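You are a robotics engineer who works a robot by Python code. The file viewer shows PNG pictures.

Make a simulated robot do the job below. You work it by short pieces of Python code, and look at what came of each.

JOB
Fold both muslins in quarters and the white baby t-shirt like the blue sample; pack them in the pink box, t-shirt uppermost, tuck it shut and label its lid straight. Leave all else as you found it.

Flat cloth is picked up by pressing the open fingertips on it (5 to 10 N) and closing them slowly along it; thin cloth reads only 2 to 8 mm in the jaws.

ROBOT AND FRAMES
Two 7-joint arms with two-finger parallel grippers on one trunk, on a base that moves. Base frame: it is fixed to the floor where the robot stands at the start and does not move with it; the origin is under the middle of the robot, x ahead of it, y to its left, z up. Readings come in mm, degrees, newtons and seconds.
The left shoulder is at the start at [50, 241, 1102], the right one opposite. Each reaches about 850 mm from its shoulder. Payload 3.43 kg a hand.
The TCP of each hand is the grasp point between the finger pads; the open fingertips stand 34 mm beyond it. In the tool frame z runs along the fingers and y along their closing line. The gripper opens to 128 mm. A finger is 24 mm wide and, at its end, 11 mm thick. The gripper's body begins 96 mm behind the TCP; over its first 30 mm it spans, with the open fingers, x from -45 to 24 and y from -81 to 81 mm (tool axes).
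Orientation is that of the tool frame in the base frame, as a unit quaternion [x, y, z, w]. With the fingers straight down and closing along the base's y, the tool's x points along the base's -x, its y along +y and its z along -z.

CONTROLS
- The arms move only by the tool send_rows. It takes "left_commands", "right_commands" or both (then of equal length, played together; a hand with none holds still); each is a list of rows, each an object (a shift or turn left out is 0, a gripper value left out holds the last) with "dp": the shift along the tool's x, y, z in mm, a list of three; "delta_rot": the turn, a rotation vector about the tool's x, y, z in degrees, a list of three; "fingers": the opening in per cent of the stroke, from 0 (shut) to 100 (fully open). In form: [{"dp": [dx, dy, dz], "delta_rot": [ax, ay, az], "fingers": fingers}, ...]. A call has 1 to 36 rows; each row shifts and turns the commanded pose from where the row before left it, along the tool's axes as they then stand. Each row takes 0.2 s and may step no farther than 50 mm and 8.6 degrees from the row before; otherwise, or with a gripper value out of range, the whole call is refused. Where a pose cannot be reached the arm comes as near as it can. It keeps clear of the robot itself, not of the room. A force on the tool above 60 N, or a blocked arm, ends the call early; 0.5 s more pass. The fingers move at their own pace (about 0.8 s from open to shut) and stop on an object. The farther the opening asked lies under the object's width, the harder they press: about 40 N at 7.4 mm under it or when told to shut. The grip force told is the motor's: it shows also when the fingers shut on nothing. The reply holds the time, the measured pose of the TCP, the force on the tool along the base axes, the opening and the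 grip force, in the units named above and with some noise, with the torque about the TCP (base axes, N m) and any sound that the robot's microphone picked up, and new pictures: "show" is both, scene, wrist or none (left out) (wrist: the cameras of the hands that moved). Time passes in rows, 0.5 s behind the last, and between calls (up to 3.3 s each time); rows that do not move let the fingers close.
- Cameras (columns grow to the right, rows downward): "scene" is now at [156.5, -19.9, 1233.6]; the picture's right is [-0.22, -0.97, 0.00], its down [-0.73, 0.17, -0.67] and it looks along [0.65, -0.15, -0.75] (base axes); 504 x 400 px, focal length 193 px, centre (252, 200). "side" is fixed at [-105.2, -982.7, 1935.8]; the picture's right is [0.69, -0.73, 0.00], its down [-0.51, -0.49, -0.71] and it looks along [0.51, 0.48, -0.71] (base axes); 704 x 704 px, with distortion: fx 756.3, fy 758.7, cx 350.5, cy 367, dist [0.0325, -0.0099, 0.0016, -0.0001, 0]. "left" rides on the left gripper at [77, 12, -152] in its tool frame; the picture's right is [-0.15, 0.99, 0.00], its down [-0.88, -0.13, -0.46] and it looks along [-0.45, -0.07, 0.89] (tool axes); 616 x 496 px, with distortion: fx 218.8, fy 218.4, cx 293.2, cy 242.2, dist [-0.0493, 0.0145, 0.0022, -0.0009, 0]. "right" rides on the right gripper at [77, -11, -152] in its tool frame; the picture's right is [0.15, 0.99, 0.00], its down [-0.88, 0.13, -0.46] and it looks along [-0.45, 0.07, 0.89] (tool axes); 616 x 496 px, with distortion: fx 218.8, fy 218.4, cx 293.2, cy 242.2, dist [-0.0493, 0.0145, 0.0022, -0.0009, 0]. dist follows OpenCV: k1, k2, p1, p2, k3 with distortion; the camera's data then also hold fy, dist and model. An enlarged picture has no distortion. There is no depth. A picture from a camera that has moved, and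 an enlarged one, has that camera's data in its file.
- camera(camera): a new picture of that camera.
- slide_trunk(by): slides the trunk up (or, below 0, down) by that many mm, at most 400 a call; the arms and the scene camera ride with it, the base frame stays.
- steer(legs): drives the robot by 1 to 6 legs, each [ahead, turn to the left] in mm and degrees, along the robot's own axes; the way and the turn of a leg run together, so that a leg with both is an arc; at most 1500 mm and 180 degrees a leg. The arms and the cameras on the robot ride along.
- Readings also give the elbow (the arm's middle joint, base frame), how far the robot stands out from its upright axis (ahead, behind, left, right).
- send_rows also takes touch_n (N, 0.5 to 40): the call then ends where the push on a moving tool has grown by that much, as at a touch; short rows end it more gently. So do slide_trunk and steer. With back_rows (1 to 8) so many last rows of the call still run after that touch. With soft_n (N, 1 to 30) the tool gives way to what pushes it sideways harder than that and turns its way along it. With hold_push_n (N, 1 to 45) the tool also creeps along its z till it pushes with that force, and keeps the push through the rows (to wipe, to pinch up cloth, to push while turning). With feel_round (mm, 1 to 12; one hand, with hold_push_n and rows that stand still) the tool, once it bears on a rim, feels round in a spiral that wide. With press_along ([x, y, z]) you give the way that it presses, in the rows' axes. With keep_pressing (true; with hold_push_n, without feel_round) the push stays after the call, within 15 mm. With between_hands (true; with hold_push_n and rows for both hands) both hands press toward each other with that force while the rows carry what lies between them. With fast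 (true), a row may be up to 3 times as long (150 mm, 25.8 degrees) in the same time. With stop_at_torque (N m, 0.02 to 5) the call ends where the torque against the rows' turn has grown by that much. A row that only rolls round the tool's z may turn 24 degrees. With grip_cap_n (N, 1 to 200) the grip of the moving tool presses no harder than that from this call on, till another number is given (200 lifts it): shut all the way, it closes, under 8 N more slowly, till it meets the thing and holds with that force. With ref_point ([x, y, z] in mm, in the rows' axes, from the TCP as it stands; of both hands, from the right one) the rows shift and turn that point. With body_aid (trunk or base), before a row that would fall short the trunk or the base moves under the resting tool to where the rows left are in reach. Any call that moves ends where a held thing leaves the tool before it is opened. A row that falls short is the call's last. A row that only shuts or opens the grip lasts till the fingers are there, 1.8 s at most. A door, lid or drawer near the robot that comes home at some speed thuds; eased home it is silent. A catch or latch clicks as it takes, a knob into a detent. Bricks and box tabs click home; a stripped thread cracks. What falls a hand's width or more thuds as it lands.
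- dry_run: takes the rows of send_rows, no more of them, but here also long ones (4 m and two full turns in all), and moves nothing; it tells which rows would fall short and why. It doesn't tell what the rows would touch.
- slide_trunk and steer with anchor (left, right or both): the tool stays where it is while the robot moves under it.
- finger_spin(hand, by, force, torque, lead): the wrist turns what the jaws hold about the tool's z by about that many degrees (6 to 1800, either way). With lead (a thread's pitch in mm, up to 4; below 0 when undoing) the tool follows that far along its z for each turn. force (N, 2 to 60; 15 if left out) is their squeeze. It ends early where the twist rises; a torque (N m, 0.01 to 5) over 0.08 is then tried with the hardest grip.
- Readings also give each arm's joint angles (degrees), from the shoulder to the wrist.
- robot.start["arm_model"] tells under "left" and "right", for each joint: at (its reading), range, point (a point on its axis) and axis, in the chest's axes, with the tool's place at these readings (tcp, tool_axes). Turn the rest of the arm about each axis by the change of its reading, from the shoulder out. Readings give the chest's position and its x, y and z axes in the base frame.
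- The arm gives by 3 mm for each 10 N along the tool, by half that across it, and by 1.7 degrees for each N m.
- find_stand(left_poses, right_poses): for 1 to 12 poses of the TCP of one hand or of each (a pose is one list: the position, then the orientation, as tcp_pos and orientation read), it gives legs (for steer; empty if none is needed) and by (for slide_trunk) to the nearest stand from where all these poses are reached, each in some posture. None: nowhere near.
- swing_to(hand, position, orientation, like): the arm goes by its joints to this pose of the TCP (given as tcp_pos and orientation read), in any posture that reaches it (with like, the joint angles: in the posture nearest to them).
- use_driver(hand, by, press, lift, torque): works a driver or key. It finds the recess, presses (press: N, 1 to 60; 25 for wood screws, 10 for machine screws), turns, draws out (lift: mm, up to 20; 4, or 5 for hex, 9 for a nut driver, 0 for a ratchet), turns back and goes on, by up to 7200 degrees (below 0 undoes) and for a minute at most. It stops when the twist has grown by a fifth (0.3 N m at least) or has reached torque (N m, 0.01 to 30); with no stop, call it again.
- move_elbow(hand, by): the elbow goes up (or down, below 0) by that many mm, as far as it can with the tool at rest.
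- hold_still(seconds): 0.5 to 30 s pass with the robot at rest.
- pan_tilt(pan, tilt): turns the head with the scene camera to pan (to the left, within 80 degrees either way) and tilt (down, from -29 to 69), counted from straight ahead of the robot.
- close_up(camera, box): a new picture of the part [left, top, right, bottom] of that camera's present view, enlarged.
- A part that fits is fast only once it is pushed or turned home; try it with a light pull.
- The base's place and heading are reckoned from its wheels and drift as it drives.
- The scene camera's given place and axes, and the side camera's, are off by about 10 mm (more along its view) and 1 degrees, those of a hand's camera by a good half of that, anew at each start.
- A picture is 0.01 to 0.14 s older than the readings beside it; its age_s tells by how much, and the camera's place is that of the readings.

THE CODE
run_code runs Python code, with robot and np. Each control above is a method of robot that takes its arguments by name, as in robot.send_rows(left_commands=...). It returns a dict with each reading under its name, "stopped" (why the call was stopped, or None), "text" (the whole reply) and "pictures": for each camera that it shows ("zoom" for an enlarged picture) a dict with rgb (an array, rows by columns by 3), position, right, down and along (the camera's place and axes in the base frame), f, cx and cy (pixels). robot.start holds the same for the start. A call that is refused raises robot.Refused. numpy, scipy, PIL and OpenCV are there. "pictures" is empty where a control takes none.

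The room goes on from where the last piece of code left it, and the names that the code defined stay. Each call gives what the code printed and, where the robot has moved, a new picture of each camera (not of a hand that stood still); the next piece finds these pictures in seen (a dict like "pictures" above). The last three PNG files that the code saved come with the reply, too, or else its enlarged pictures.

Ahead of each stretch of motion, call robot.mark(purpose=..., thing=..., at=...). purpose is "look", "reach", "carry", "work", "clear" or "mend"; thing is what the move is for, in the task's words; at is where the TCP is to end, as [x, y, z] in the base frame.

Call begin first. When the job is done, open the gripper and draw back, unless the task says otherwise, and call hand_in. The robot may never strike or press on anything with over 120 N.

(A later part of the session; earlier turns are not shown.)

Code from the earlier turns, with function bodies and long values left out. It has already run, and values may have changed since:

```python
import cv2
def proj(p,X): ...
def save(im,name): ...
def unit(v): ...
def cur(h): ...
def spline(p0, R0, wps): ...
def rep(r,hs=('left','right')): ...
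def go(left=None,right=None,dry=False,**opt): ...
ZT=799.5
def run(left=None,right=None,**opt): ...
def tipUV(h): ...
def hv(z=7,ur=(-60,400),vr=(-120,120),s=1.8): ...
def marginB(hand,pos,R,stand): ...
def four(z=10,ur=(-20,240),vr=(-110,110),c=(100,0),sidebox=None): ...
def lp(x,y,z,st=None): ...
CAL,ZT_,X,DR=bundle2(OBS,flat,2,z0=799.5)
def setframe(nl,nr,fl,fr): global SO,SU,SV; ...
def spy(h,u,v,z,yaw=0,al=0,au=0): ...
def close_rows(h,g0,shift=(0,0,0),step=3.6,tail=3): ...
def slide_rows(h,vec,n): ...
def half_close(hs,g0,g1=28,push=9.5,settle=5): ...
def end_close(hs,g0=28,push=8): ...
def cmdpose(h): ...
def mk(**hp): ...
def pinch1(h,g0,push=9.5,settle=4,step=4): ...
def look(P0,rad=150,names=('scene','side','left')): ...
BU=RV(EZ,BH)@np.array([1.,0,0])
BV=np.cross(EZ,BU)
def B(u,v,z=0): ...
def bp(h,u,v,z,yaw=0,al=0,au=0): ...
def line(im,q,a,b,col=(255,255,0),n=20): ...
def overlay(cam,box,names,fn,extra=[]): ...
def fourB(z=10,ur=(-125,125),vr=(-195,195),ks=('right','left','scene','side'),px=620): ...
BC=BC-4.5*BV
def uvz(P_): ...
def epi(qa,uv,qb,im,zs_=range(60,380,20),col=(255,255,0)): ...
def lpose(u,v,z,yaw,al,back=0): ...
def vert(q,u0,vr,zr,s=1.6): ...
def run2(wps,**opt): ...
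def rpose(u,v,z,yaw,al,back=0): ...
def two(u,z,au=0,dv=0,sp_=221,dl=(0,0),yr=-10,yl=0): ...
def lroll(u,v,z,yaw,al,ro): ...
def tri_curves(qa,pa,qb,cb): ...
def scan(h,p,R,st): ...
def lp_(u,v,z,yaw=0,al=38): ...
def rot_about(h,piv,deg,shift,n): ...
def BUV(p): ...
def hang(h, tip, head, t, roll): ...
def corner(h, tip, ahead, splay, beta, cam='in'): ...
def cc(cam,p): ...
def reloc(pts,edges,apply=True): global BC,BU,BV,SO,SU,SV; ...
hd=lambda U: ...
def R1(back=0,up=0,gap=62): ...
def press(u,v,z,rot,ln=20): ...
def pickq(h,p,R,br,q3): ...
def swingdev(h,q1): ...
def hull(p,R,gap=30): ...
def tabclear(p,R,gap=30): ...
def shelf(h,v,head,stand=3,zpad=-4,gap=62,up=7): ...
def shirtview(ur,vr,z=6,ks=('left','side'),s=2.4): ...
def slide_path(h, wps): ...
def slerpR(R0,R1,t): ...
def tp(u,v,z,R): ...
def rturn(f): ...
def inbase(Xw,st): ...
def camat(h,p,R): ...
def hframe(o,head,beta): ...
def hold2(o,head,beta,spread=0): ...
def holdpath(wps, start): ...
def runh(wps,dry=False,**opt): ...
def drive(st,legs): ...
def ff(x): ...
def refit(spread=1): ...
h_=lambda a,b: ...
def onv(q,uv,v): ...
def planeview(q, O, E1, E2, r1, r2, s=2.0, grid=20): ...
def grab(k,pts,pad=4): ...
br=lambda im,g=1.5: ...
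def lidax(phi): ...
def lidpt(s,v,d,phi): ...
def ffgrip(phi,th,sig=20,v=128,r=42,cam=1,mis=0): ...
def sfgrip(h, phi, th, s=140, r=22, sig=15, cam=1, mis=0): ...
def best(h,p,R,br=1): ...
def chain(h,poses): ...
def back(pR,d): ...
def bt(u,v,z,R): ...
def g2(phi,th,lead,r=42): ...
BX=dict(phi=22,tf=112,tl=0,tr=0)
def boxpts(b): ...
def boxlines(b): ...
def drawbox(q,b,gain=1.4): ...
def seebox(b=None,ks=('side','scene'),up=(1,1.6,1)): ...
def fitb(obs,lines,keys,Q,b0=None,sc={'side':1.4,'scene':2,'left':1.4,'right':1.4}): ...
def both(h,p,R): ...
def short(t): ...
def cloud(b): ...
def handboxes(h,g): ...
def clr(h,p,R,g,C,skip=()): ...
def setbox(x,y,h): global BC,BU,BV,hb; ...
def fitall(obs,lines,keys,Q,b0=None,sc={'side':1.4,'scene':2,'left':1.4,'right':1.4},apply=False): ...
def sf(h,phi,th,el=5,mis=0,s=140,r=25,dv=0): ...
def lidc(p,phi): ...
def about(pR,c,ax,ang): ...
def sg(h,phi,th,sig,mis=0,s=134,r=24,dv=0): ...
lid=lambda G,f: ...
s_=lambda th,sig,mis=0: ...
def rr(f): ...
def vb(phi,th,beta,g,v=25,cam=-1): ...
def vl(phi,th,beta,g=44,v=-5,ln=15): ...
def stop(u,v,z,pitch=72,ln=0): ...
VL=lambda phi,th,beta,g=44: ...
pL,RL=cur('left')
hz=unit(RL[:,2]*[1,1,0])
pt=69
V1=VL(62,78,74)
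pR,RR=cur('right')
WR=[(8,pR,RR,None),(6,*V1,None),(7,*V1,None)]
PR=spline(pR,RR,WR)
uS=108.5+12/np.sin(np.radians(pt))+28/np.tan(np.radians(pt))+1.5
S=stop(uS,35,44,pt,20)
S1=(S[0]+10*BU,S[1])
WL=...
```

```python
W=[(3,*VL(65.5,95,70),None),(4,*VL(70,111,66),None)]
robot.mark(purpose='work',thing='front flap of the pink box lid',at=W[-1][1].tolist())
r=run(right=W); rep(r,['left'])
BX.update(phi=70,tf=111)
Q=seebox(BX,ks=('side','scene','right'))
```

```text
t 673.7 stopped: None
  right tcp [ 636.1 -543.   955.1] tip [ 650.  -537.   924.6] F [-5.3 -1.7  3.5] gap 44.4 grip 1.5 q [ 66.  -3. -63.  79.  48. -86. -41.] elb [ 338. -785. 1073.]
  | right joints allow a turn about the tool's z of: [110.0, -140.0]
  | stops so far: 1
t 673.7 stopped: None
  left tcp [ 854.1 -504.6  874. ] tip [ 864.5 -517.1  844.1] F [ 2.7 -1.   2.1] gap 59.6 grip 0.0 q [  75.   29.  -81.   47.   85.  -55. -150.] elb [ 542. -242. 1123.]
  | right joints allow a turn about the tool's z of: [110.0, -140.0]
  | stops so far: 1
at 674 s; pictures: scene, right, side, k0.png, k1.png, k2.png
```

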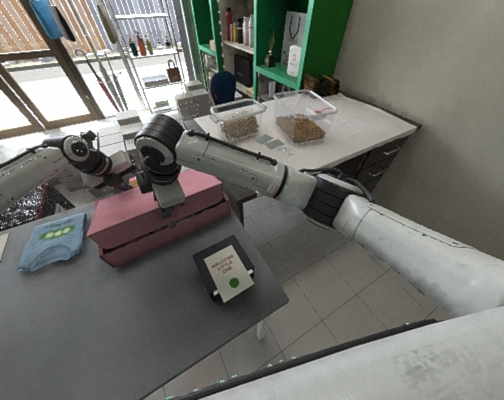

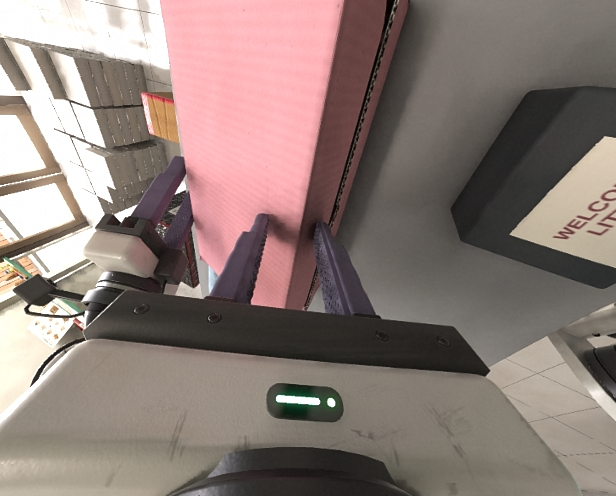

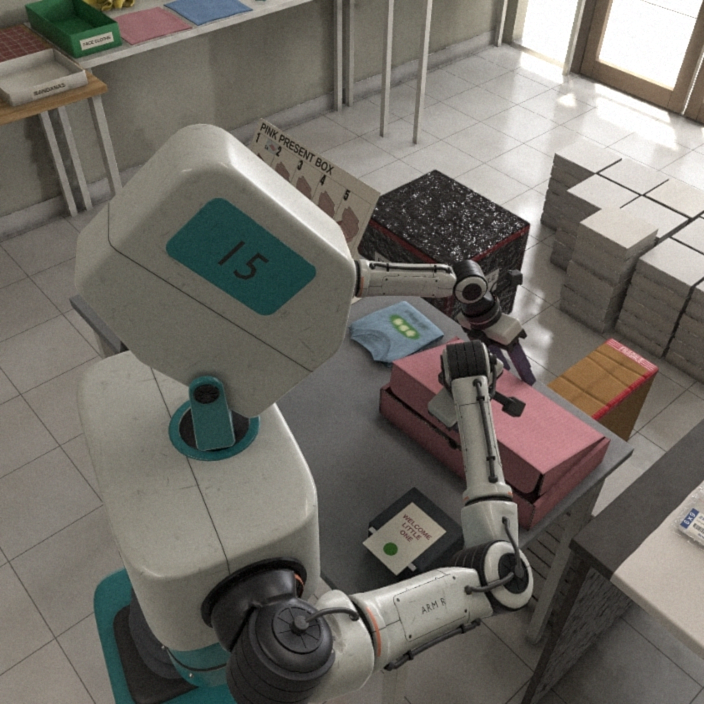

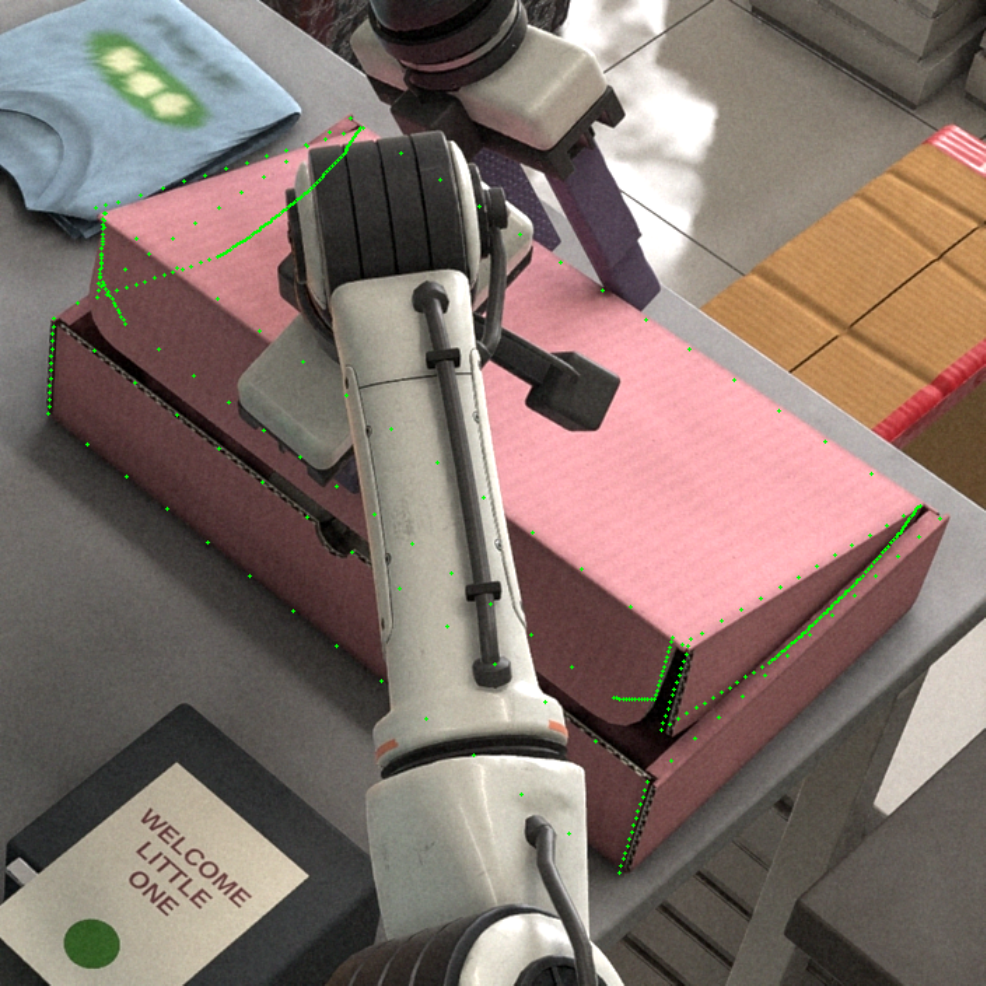

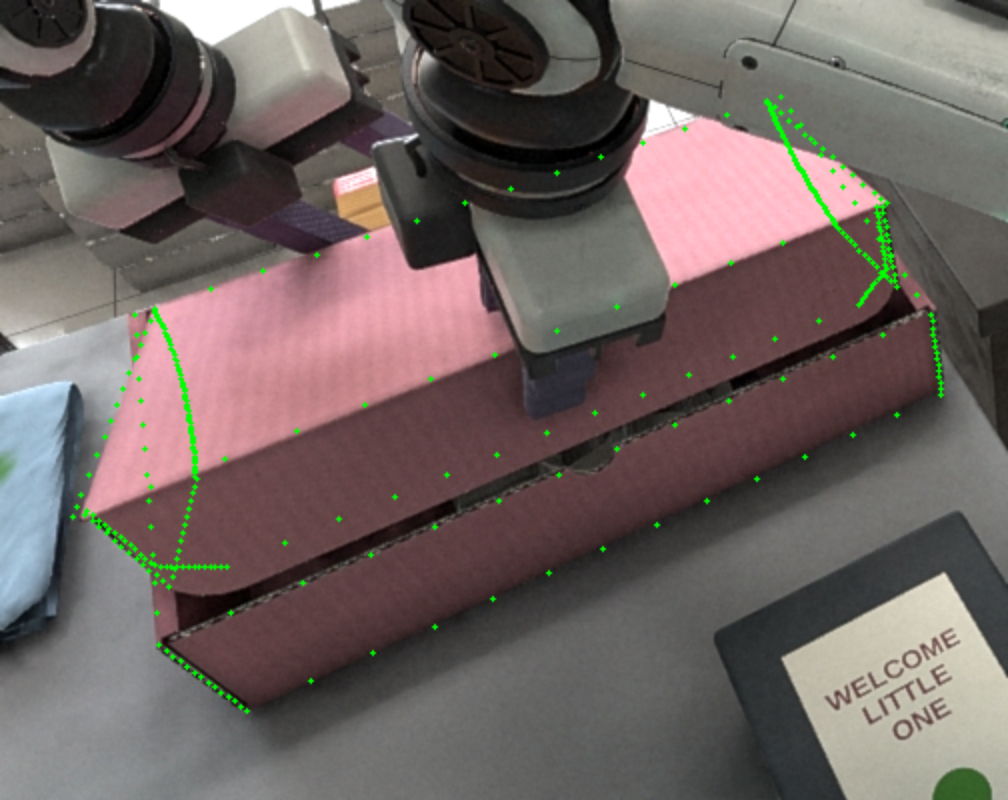

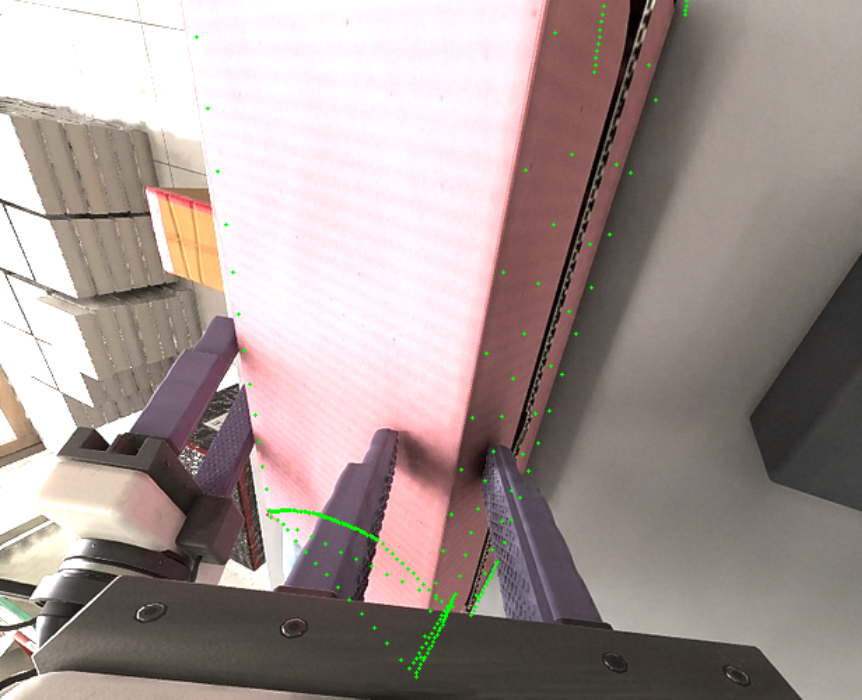

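```python
old=(BC.copy(),BU.copy())
b=fitall([('side','rimFL',(58,319)),('side','rimFR',(653,777)),('side','botFR',(628,872)),('side','f0L',(108,215)),('side','f0R',(678,647)),('side','rimBR',(947,516)),('scene','rimFL',(163,641)),('scene','botFL',(249,710)),('scene','f0L',(92,514))],
 [('side','f2L','f2R',(130,366)),('side','f2L','f2R',(595,715)),('scene','f2L','f2R',(260,586)),('scene','f2L','f2R',(840,330)),('right','f0L','f0R',(508,170)),('right','f0L','f0R',(477,350)),('right','f2L','f2R',(605,120)),('right','f2L','f2R',(540,350)),('right','rimFL','rimFR',(619,120)),('right','rimFL','rimFR',(551,350))],['phi','tf'],Q,dict(BX,phi=71,tf=100),apply=True)
N=boxpts(BX); print(BUV(N['f2L']),BUV(N['f0L']))
p,R=cur('right'); print(BUV(p+34*R[:,2]),BUV(VL(70,111,66)[0]+34*R[:,2]))
for s in (1,-1): print(s,BUV(p+34*R[:,2]+12*R[:,0]+s*22.2*R[:,1]))
z=robot.close_up(camera='right',box=[280,60,460,280])['pictures']['zoom']; save(z['rgb'],'k0.png')
```

```text
box [ 730.2 -544.    -4.1] was [ 727.4 -543.3   -4.8] {'phi': 70.8, 'tf': 97.2} [-1.  1.  4.  1.  1. -4. -3.  4.  1. -9. -3. -5. -1. -0.  1. -3.  4. -2.
  6.  3.  6.  0. -8. -4. -6. -4.  1.  2.]
[-107.7  149.    80.5] [-94.8 167.  141.1]
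[-80.6   1.2 125.1] [-75.9  -0.1 124.4]
1 [-100.1  -10.1  113.9]
-1 [-59.4 -10.9 131.7]
at 674 s; pictures: k0.png
```

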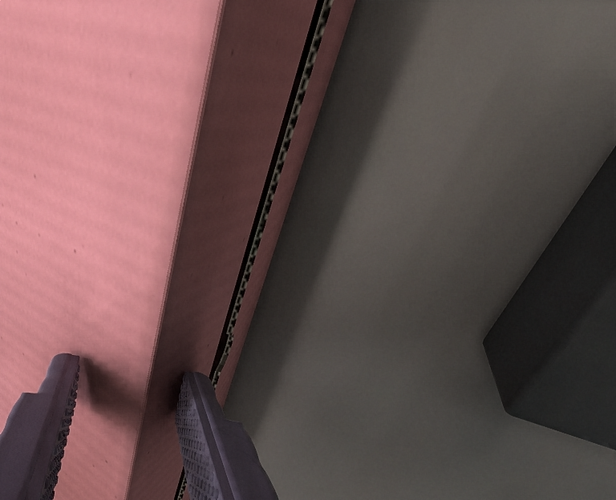

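```python
def VO(phi,th,beta,du=2.5,g=44):
    p,R=VL(phi,th,beta,g); return p+du*BU,R
q=VO(71,112,65); print(BUV(q[0]+34*q[1][:,2]))
robot.mark(purpose='work',thing='front flap of the pink box lid',at=q[0].tolist())
r=run(right=[(3,*q,None)]); rep(r,['left'])
BX.update(phi=71.5,tf=109)
Q=seebox(BX,ks=('side','scene','right'))
```

```text
[-73.6  -0.  121.1]
t 674.7 stopped: None
  right tcp [ 640.4 -544.2  952.1] tip [ 654.8 -538.1  921.9] F [-6.5  0.1  3.4] gap 44.4 grip 2.5 q [ 66.  -2. -63.  79.  48. -84. -42.] elb [ 336. -788. 1071.]
  | right joints allow a turn about the tool's z of: [110.0, -140.0]
  | stops so far: 1
t 674.7 stopped: None
  left tcp [ 855.1 -504.3  874.1] tip [ 865.6 -516.8  844.3] F [ 4.9 -1.7  2.7] gap 59.6 grip 0.1 q [  75.   29.  -81.   47.   85.  -54. -150.] elb [ 542. -242. 1123.]
  | right joints allow a turn about the tool's z of: [110.0, -140.0]
  | stops so far: 1
at 675 s; pictures: scene, right, side, k0.png, k1.png, k2.png
```

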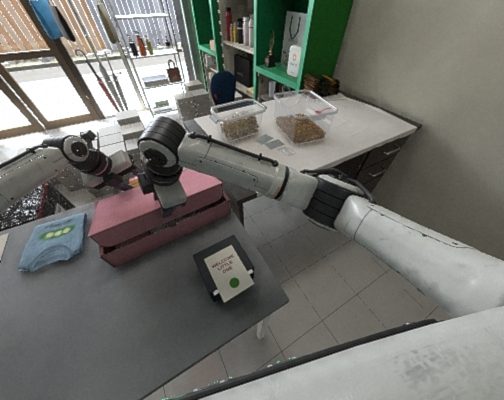

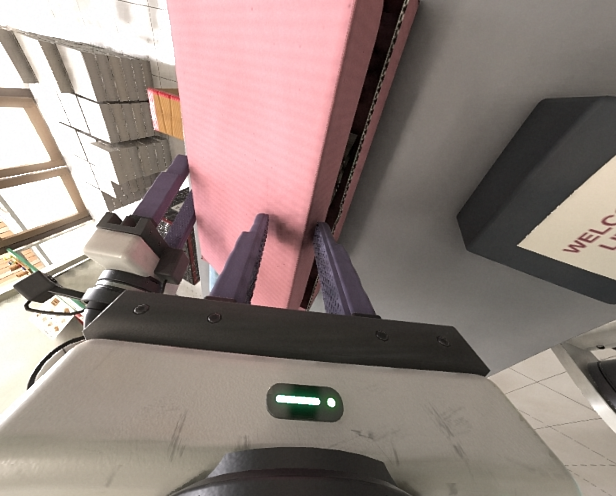

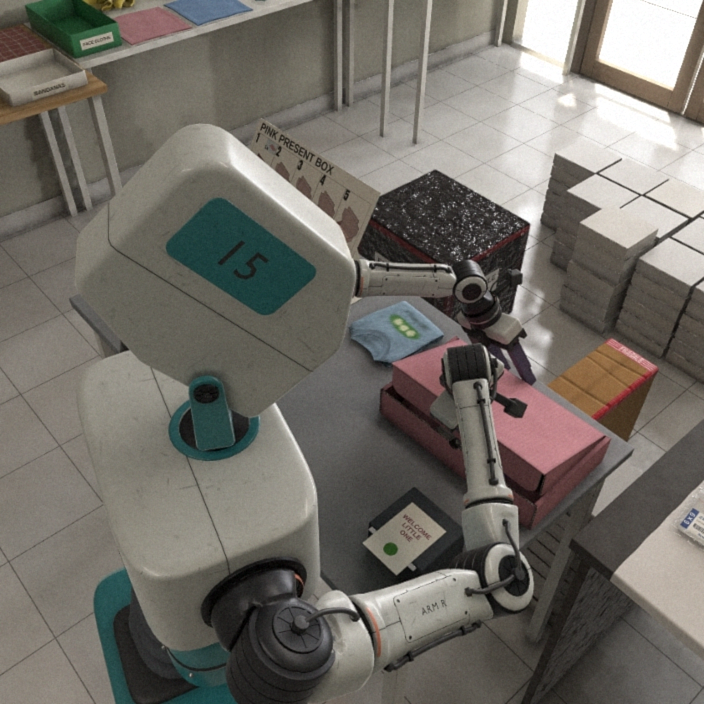

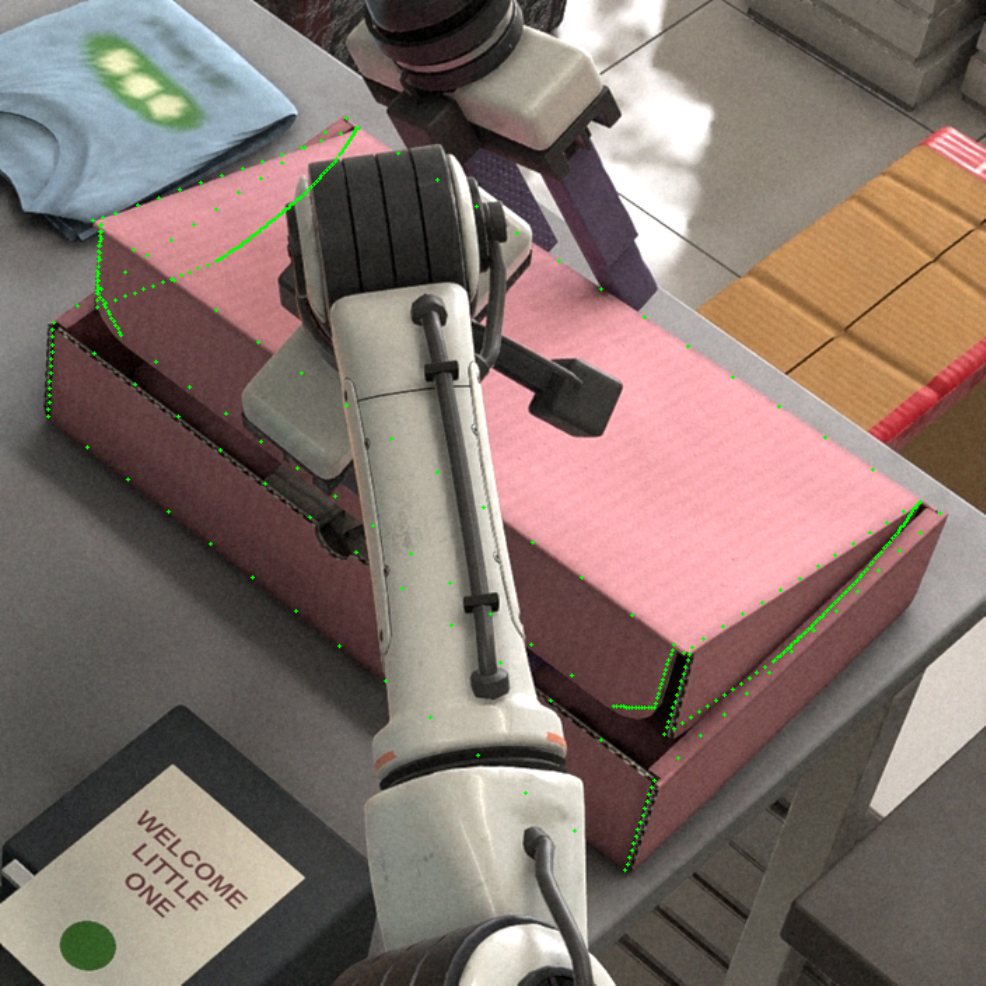

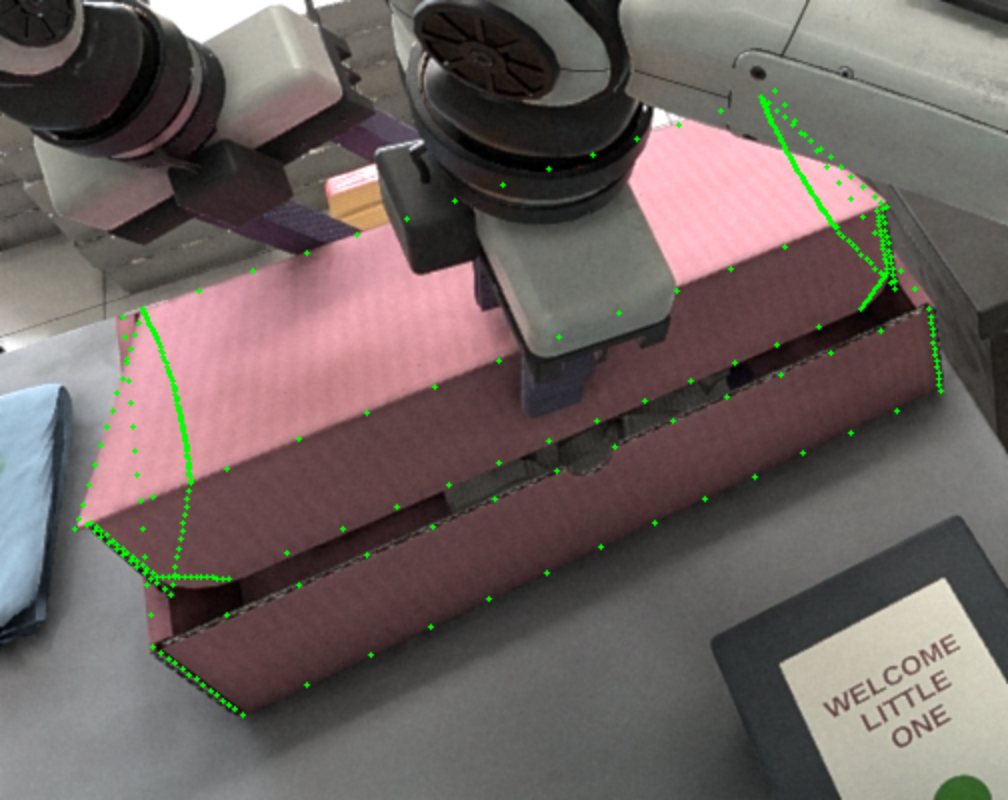

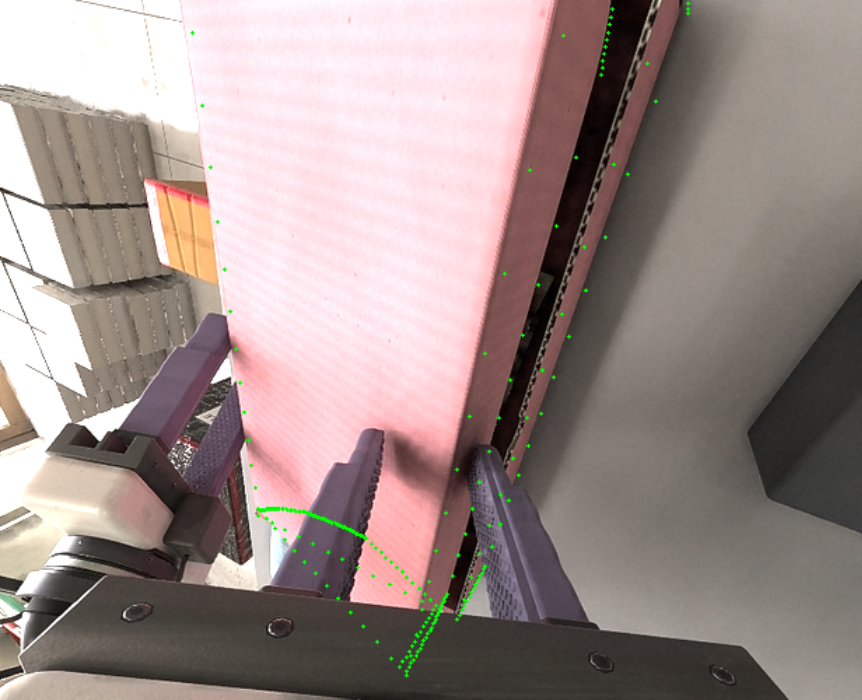

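```python
W=[(2,*VO(74.5,109,65),None),(2,*VO(78,103,65),None)]
robot.mark(purpose='work',thing='front flap of the pink box lid',at=W[-1][1].tolist())
r=run(right=W); rep(r,['left'])
BX.update(phi=78,tf=100)
Q=seebox(BX,ks=('side','scene','right'))
```

```text
t 675.9 stopped: None
  right tcp [ 635.  -544.2  933. ] tip [ 649.9 -538.1  903.1] F [-3.5  0.1  3.2] gap 45.1 grip 5.1 q [ 63.  -1. -65.  81.  46. -82. -41.] elb [ 329. -792. 1058.]
  | right joints allow a turn about the tool's z of: [120.0, -140.0]
  | stops so far: 1
t 675.9 stopped: None
  left tcp [ 855.  -504.3  874.1] tip [ 865.5 -516.9  844.3] F [ 4.2 -1.8  2.5] gap 59.6 grip 0.1 q [  75.   29.  -81.   47.   85.  -54. -150.] elb [ 542. -242. 1123.]
  | right joints allow a turn about the tool's z of: [120.0, -140.0]
  | stops so far: 1
at 676 s; pictures: scene, right, side, k0.png, k1.png, k2.png
```

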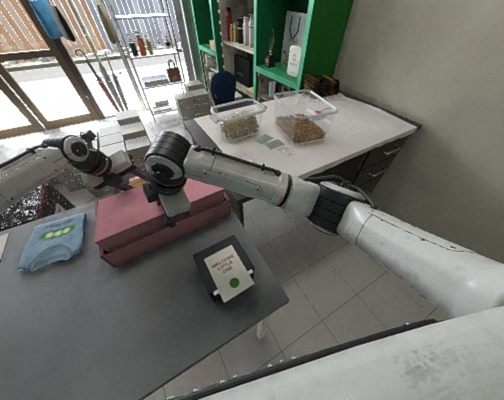

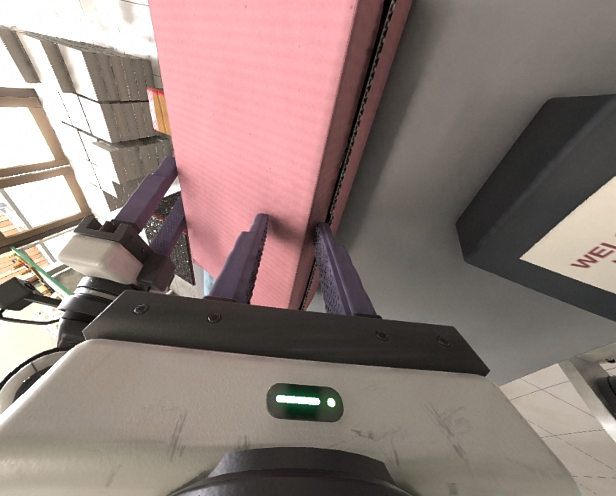

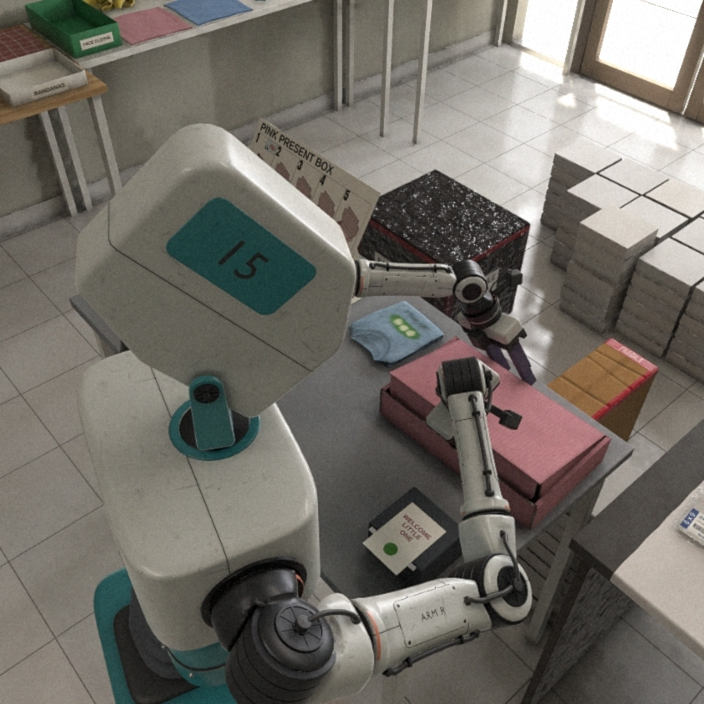

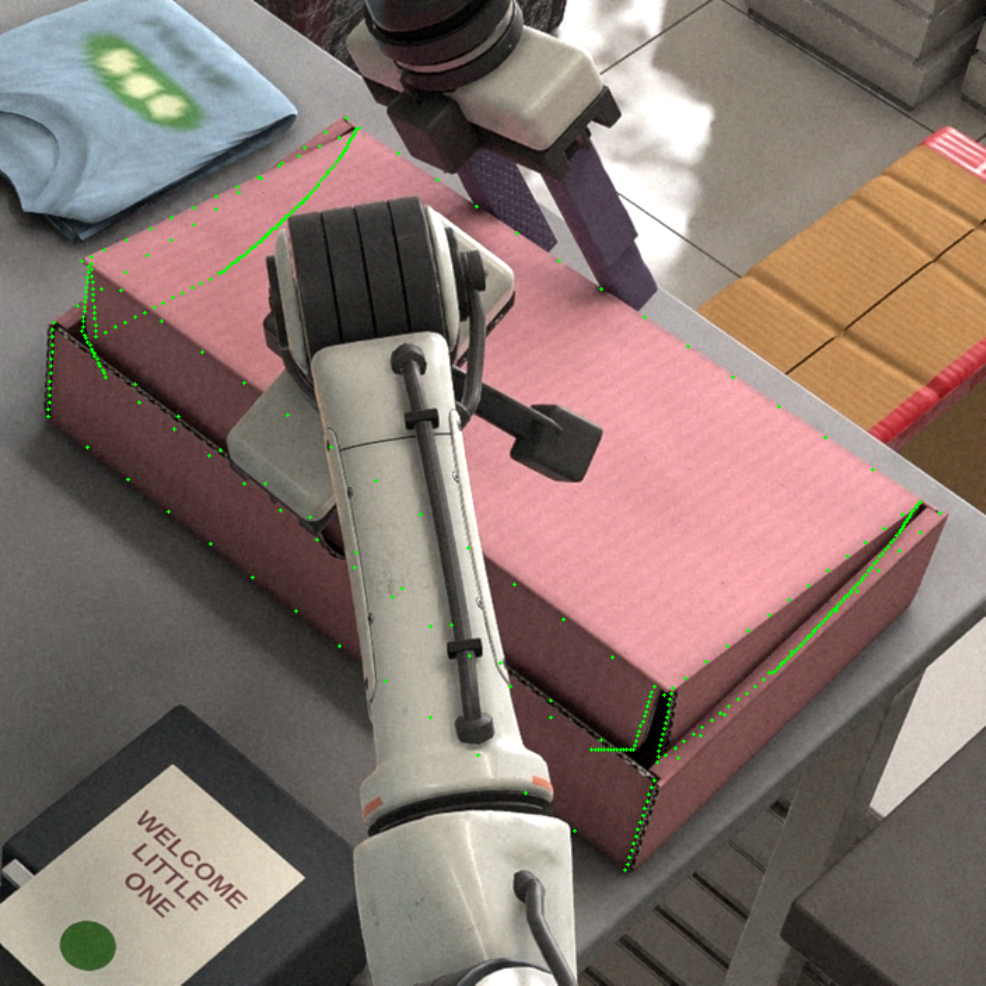

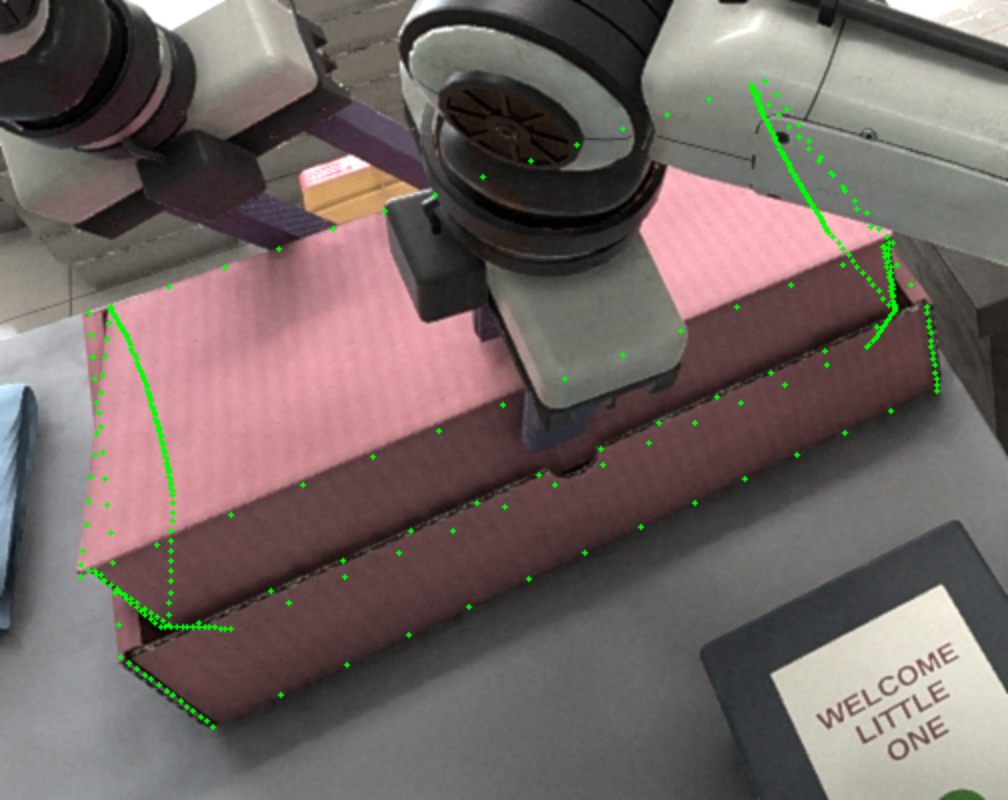

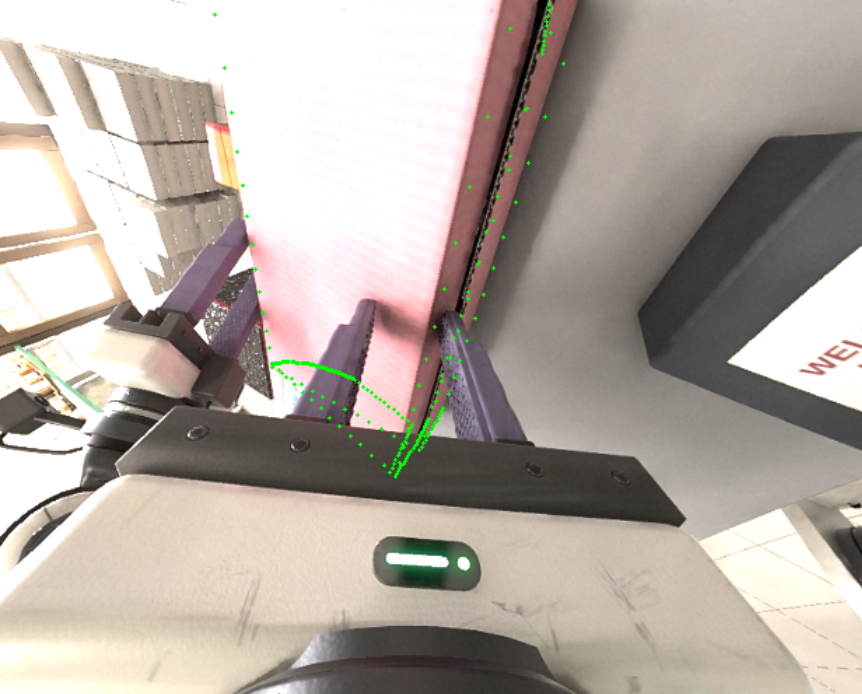

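```python
p,R=cur('right')
def AP(phi,g,s=176): return lidpt(s,-11,-1.5,phi)-34*R[:,2]-12*R[:,0]+g/2*R[:,1],R
print(lidc(p+34*R[:,2]+12*R[:,0]-22.5*R[:,1],78))
W=[(2,*AP(80,62),62),(3,*AP(86,62),62),(3,*AP(90,62),62),(3,*AP(92,62),62)]
print([clr('right',*w[1:3],62,cloud(dict(BX,phi=f,tf=90)),skip=('lid',))[:2] for w,f in zip(W,(80,86,90,90))])
robot.mark(purpose='work',thing='lid of the pink box',at=W[-2][1].tolist())
r=run(right=W,touch_n=8); rep(r,['left'])
p,R=cur('right'); print(BUV(p+34*R[:,2]+12*R[:,0]-31*R[:,1]))
BX.update(phi=90,tf=90)
Q=seebox(BX,ks=('side','scene','right'))
```

```text
[170.2 -11.6  -4.8]
[[(13.5, 'f+', 'ff'), (15.4, 'f+', 'wall')], [(16.9, 'f+', 'ff'), (18.3, 'f+', 'wall')], [(17.7, 'f+', 'wall'), (18.9, 'f+', 'ff')], [(18.9, 'f+', 'ff'), (19.9, 'f+', 'wall')]]
t 679.0 stopped: None
  right tcp [ 617.5 -544.2  886.2] tip [ 632.6 -538.4  856.3] F [-0.2 -2.1  4.2] gap 62.3 grip 1.1 q [ 58.   2. -68.  84.  41. -79. -39.] elb [ 311. -799. 1031.]
  | right joints allow a turn about the tool's z of: [140.0, -150.0]
  | stops so far: 1
t 679.0 stopped: None
  left tcp [ 853.5 -505.1  872.3] tip [ 863.8 -517.6  842.4] F [ 1.2 -1.6 -0.6] gap 59.6 grip 0.1 q [  75.   29.  -81.   47.   85.  -54. -150.] elb [ 542. -241. 1122.]
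  | right joints allow a turn about the tool's z of: [140.0, -150.0]
  | stops so far: 1
[-68.9 -13.3  68.3]
at 679 s; pictures: scene, right, side, k0.png, k1.png, k2.png
```

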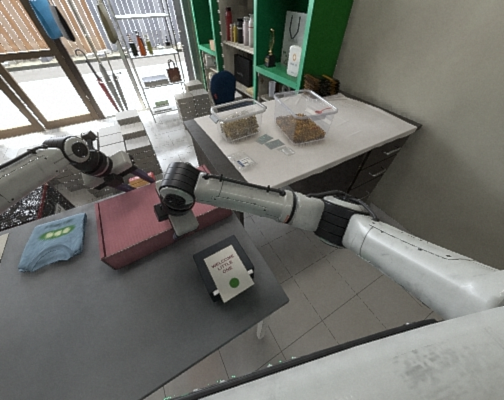

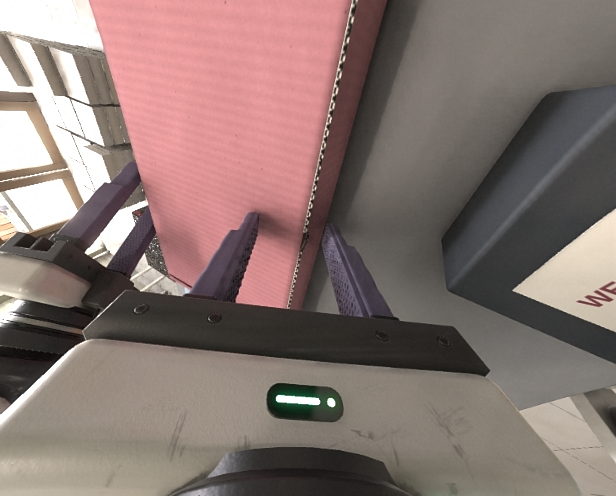

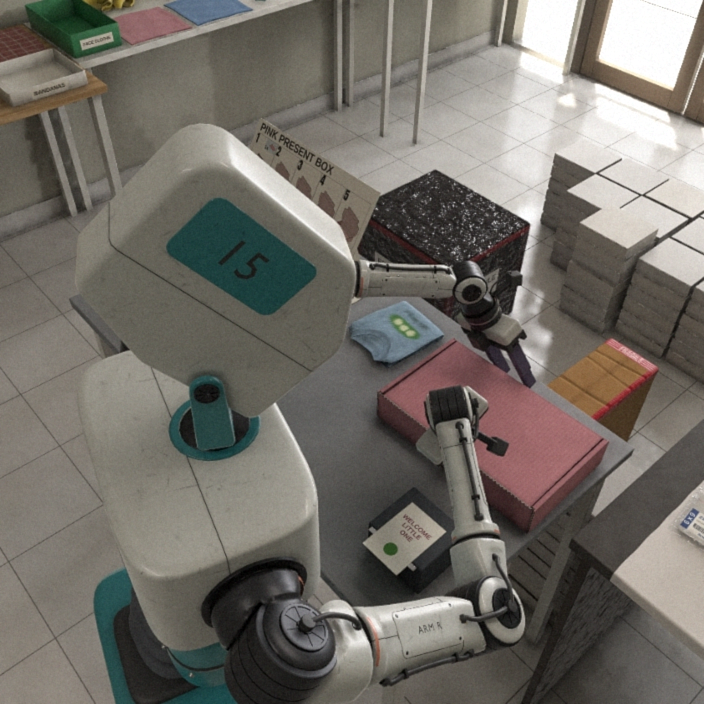

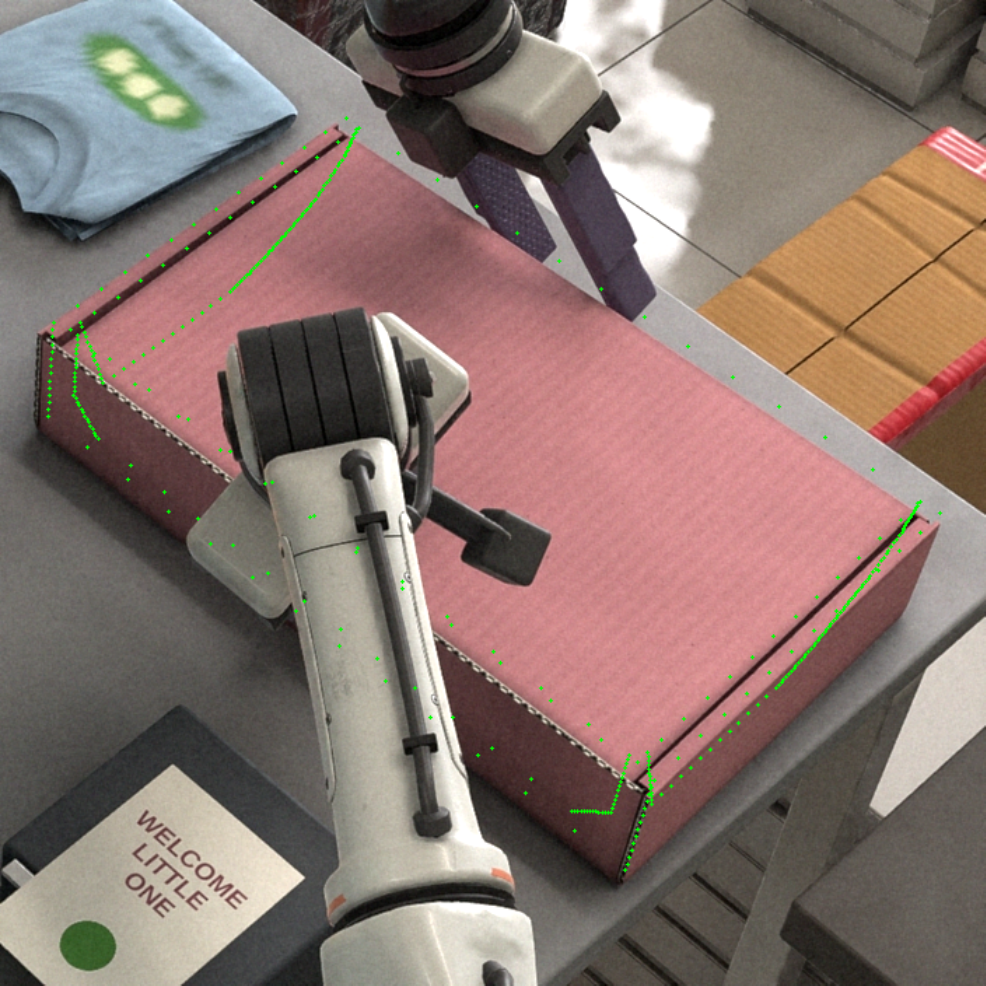

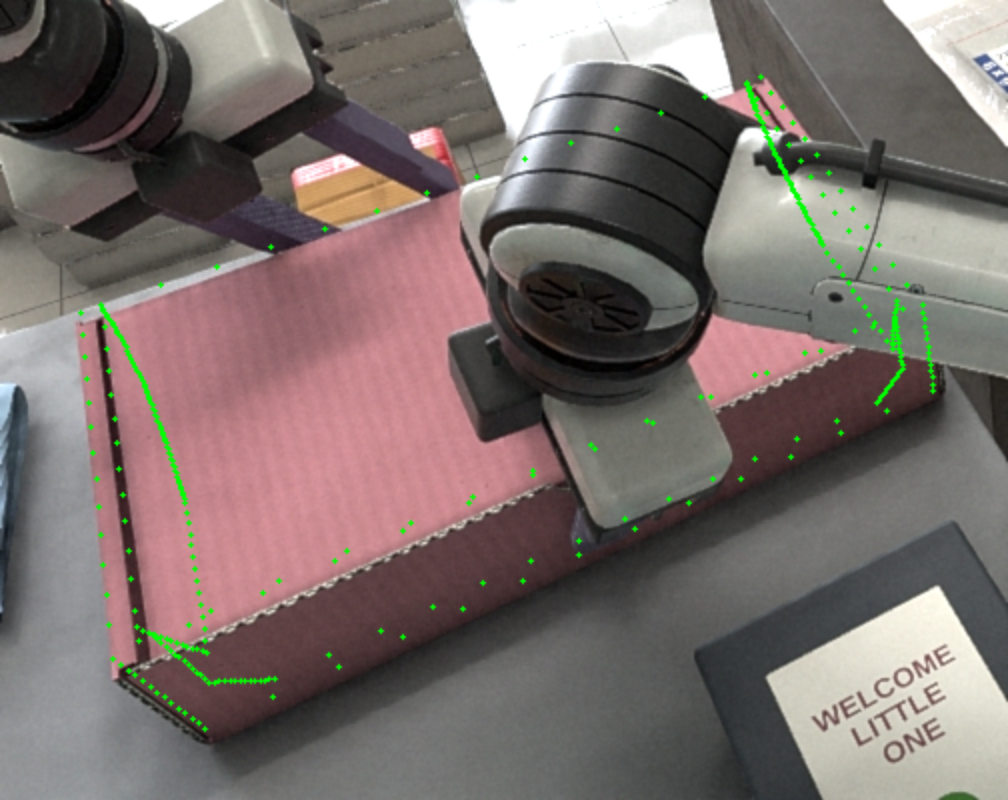

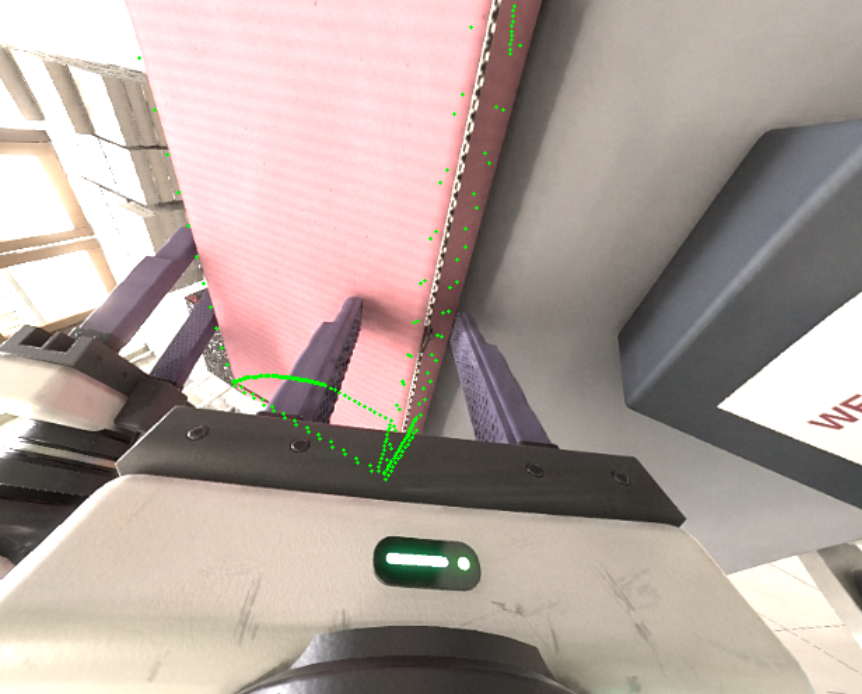

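```python
print({k:np.round(v,1) for k,v in X.items()})
LP=np.array([[358.3,-556.6,875],[353,-632.3,875],[466.5,-641.3,875],[472,-565.2,875]])
DP=np.array([[340,-520,800],[340,-680,800],[510,-680,800],[510,-520,800],[340,-520,880],[340,-680,880],[510,-680,880],[510,-520,880]])
QL={}
for i,k in enumerate(('side','scene','right')):
    q=grab(k,DP,4); QL[k]=q; im=q['rgb'].copy(); f=1.4 if k!='scene' else 2; im=cv2.resize(im,None,fx=f,fy=f)
    for uv in proj(q,LP)*f: cv2.circle(im,tuple(int(round(x)) for x in uv),2,(0,0,255),-1)
    save(im,'k%d.png'%i)
```

```text
{'bFLb': array([ 638.3, -347. ,  800.9]), 'bFLt': array([ 638.2, -346.9,  870.2]), 'bFRb': array([ 600. , -709.4,  799.5]), 'bFRt': array([ 598.4, -708.1,  869.8]), 'colL': array([750.9, 166.6, 803.6]), 'colR': array([742. ,  74.1, 803.3]), 'lNL': array([ 358.3, -556.6,  874.5]), 'lNR': array([ 353.2, -633. ,  873.7]), 'or_fl': array([ 638. , -116.5,  800.3]), 'or_fr': array([ 604.8, -373.9,  800.7]), 'or_nl': array([378.6, -80.2, 800.2]), 'or_nr': array([ 346. , -337.4,  800.1]), 'pu_n': array([ 332.2, -428.2,  800.4]), 'sh_nl': array([409.2, 292. , 803.9]), 'sh_nr': array([379.1,  25.8, 802.8]), 'slL_b': array([599.9, 308.7, 804.2]), 'slL_t': array([677.1, 345.7, 803.8]), 'slR_b': array([561.8, -31.9, 804. ]), 'slR_t': array([629.1, -85. , 803.4]), 'tab_fr': array([ 897.8, -763.6,  799.5]), 'tab_nl': array([409.8, 391.8, 799. ]), 'tab_nr': array([ 288.6, -696. ,  798.5]), 'cFL': array([ 638.5, -352.7,  869.5]), 'cFR': array([ 599.8, -712.6,  869.5])}
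at 679 s; pictures: k0.png, k1.png, k2.png
```

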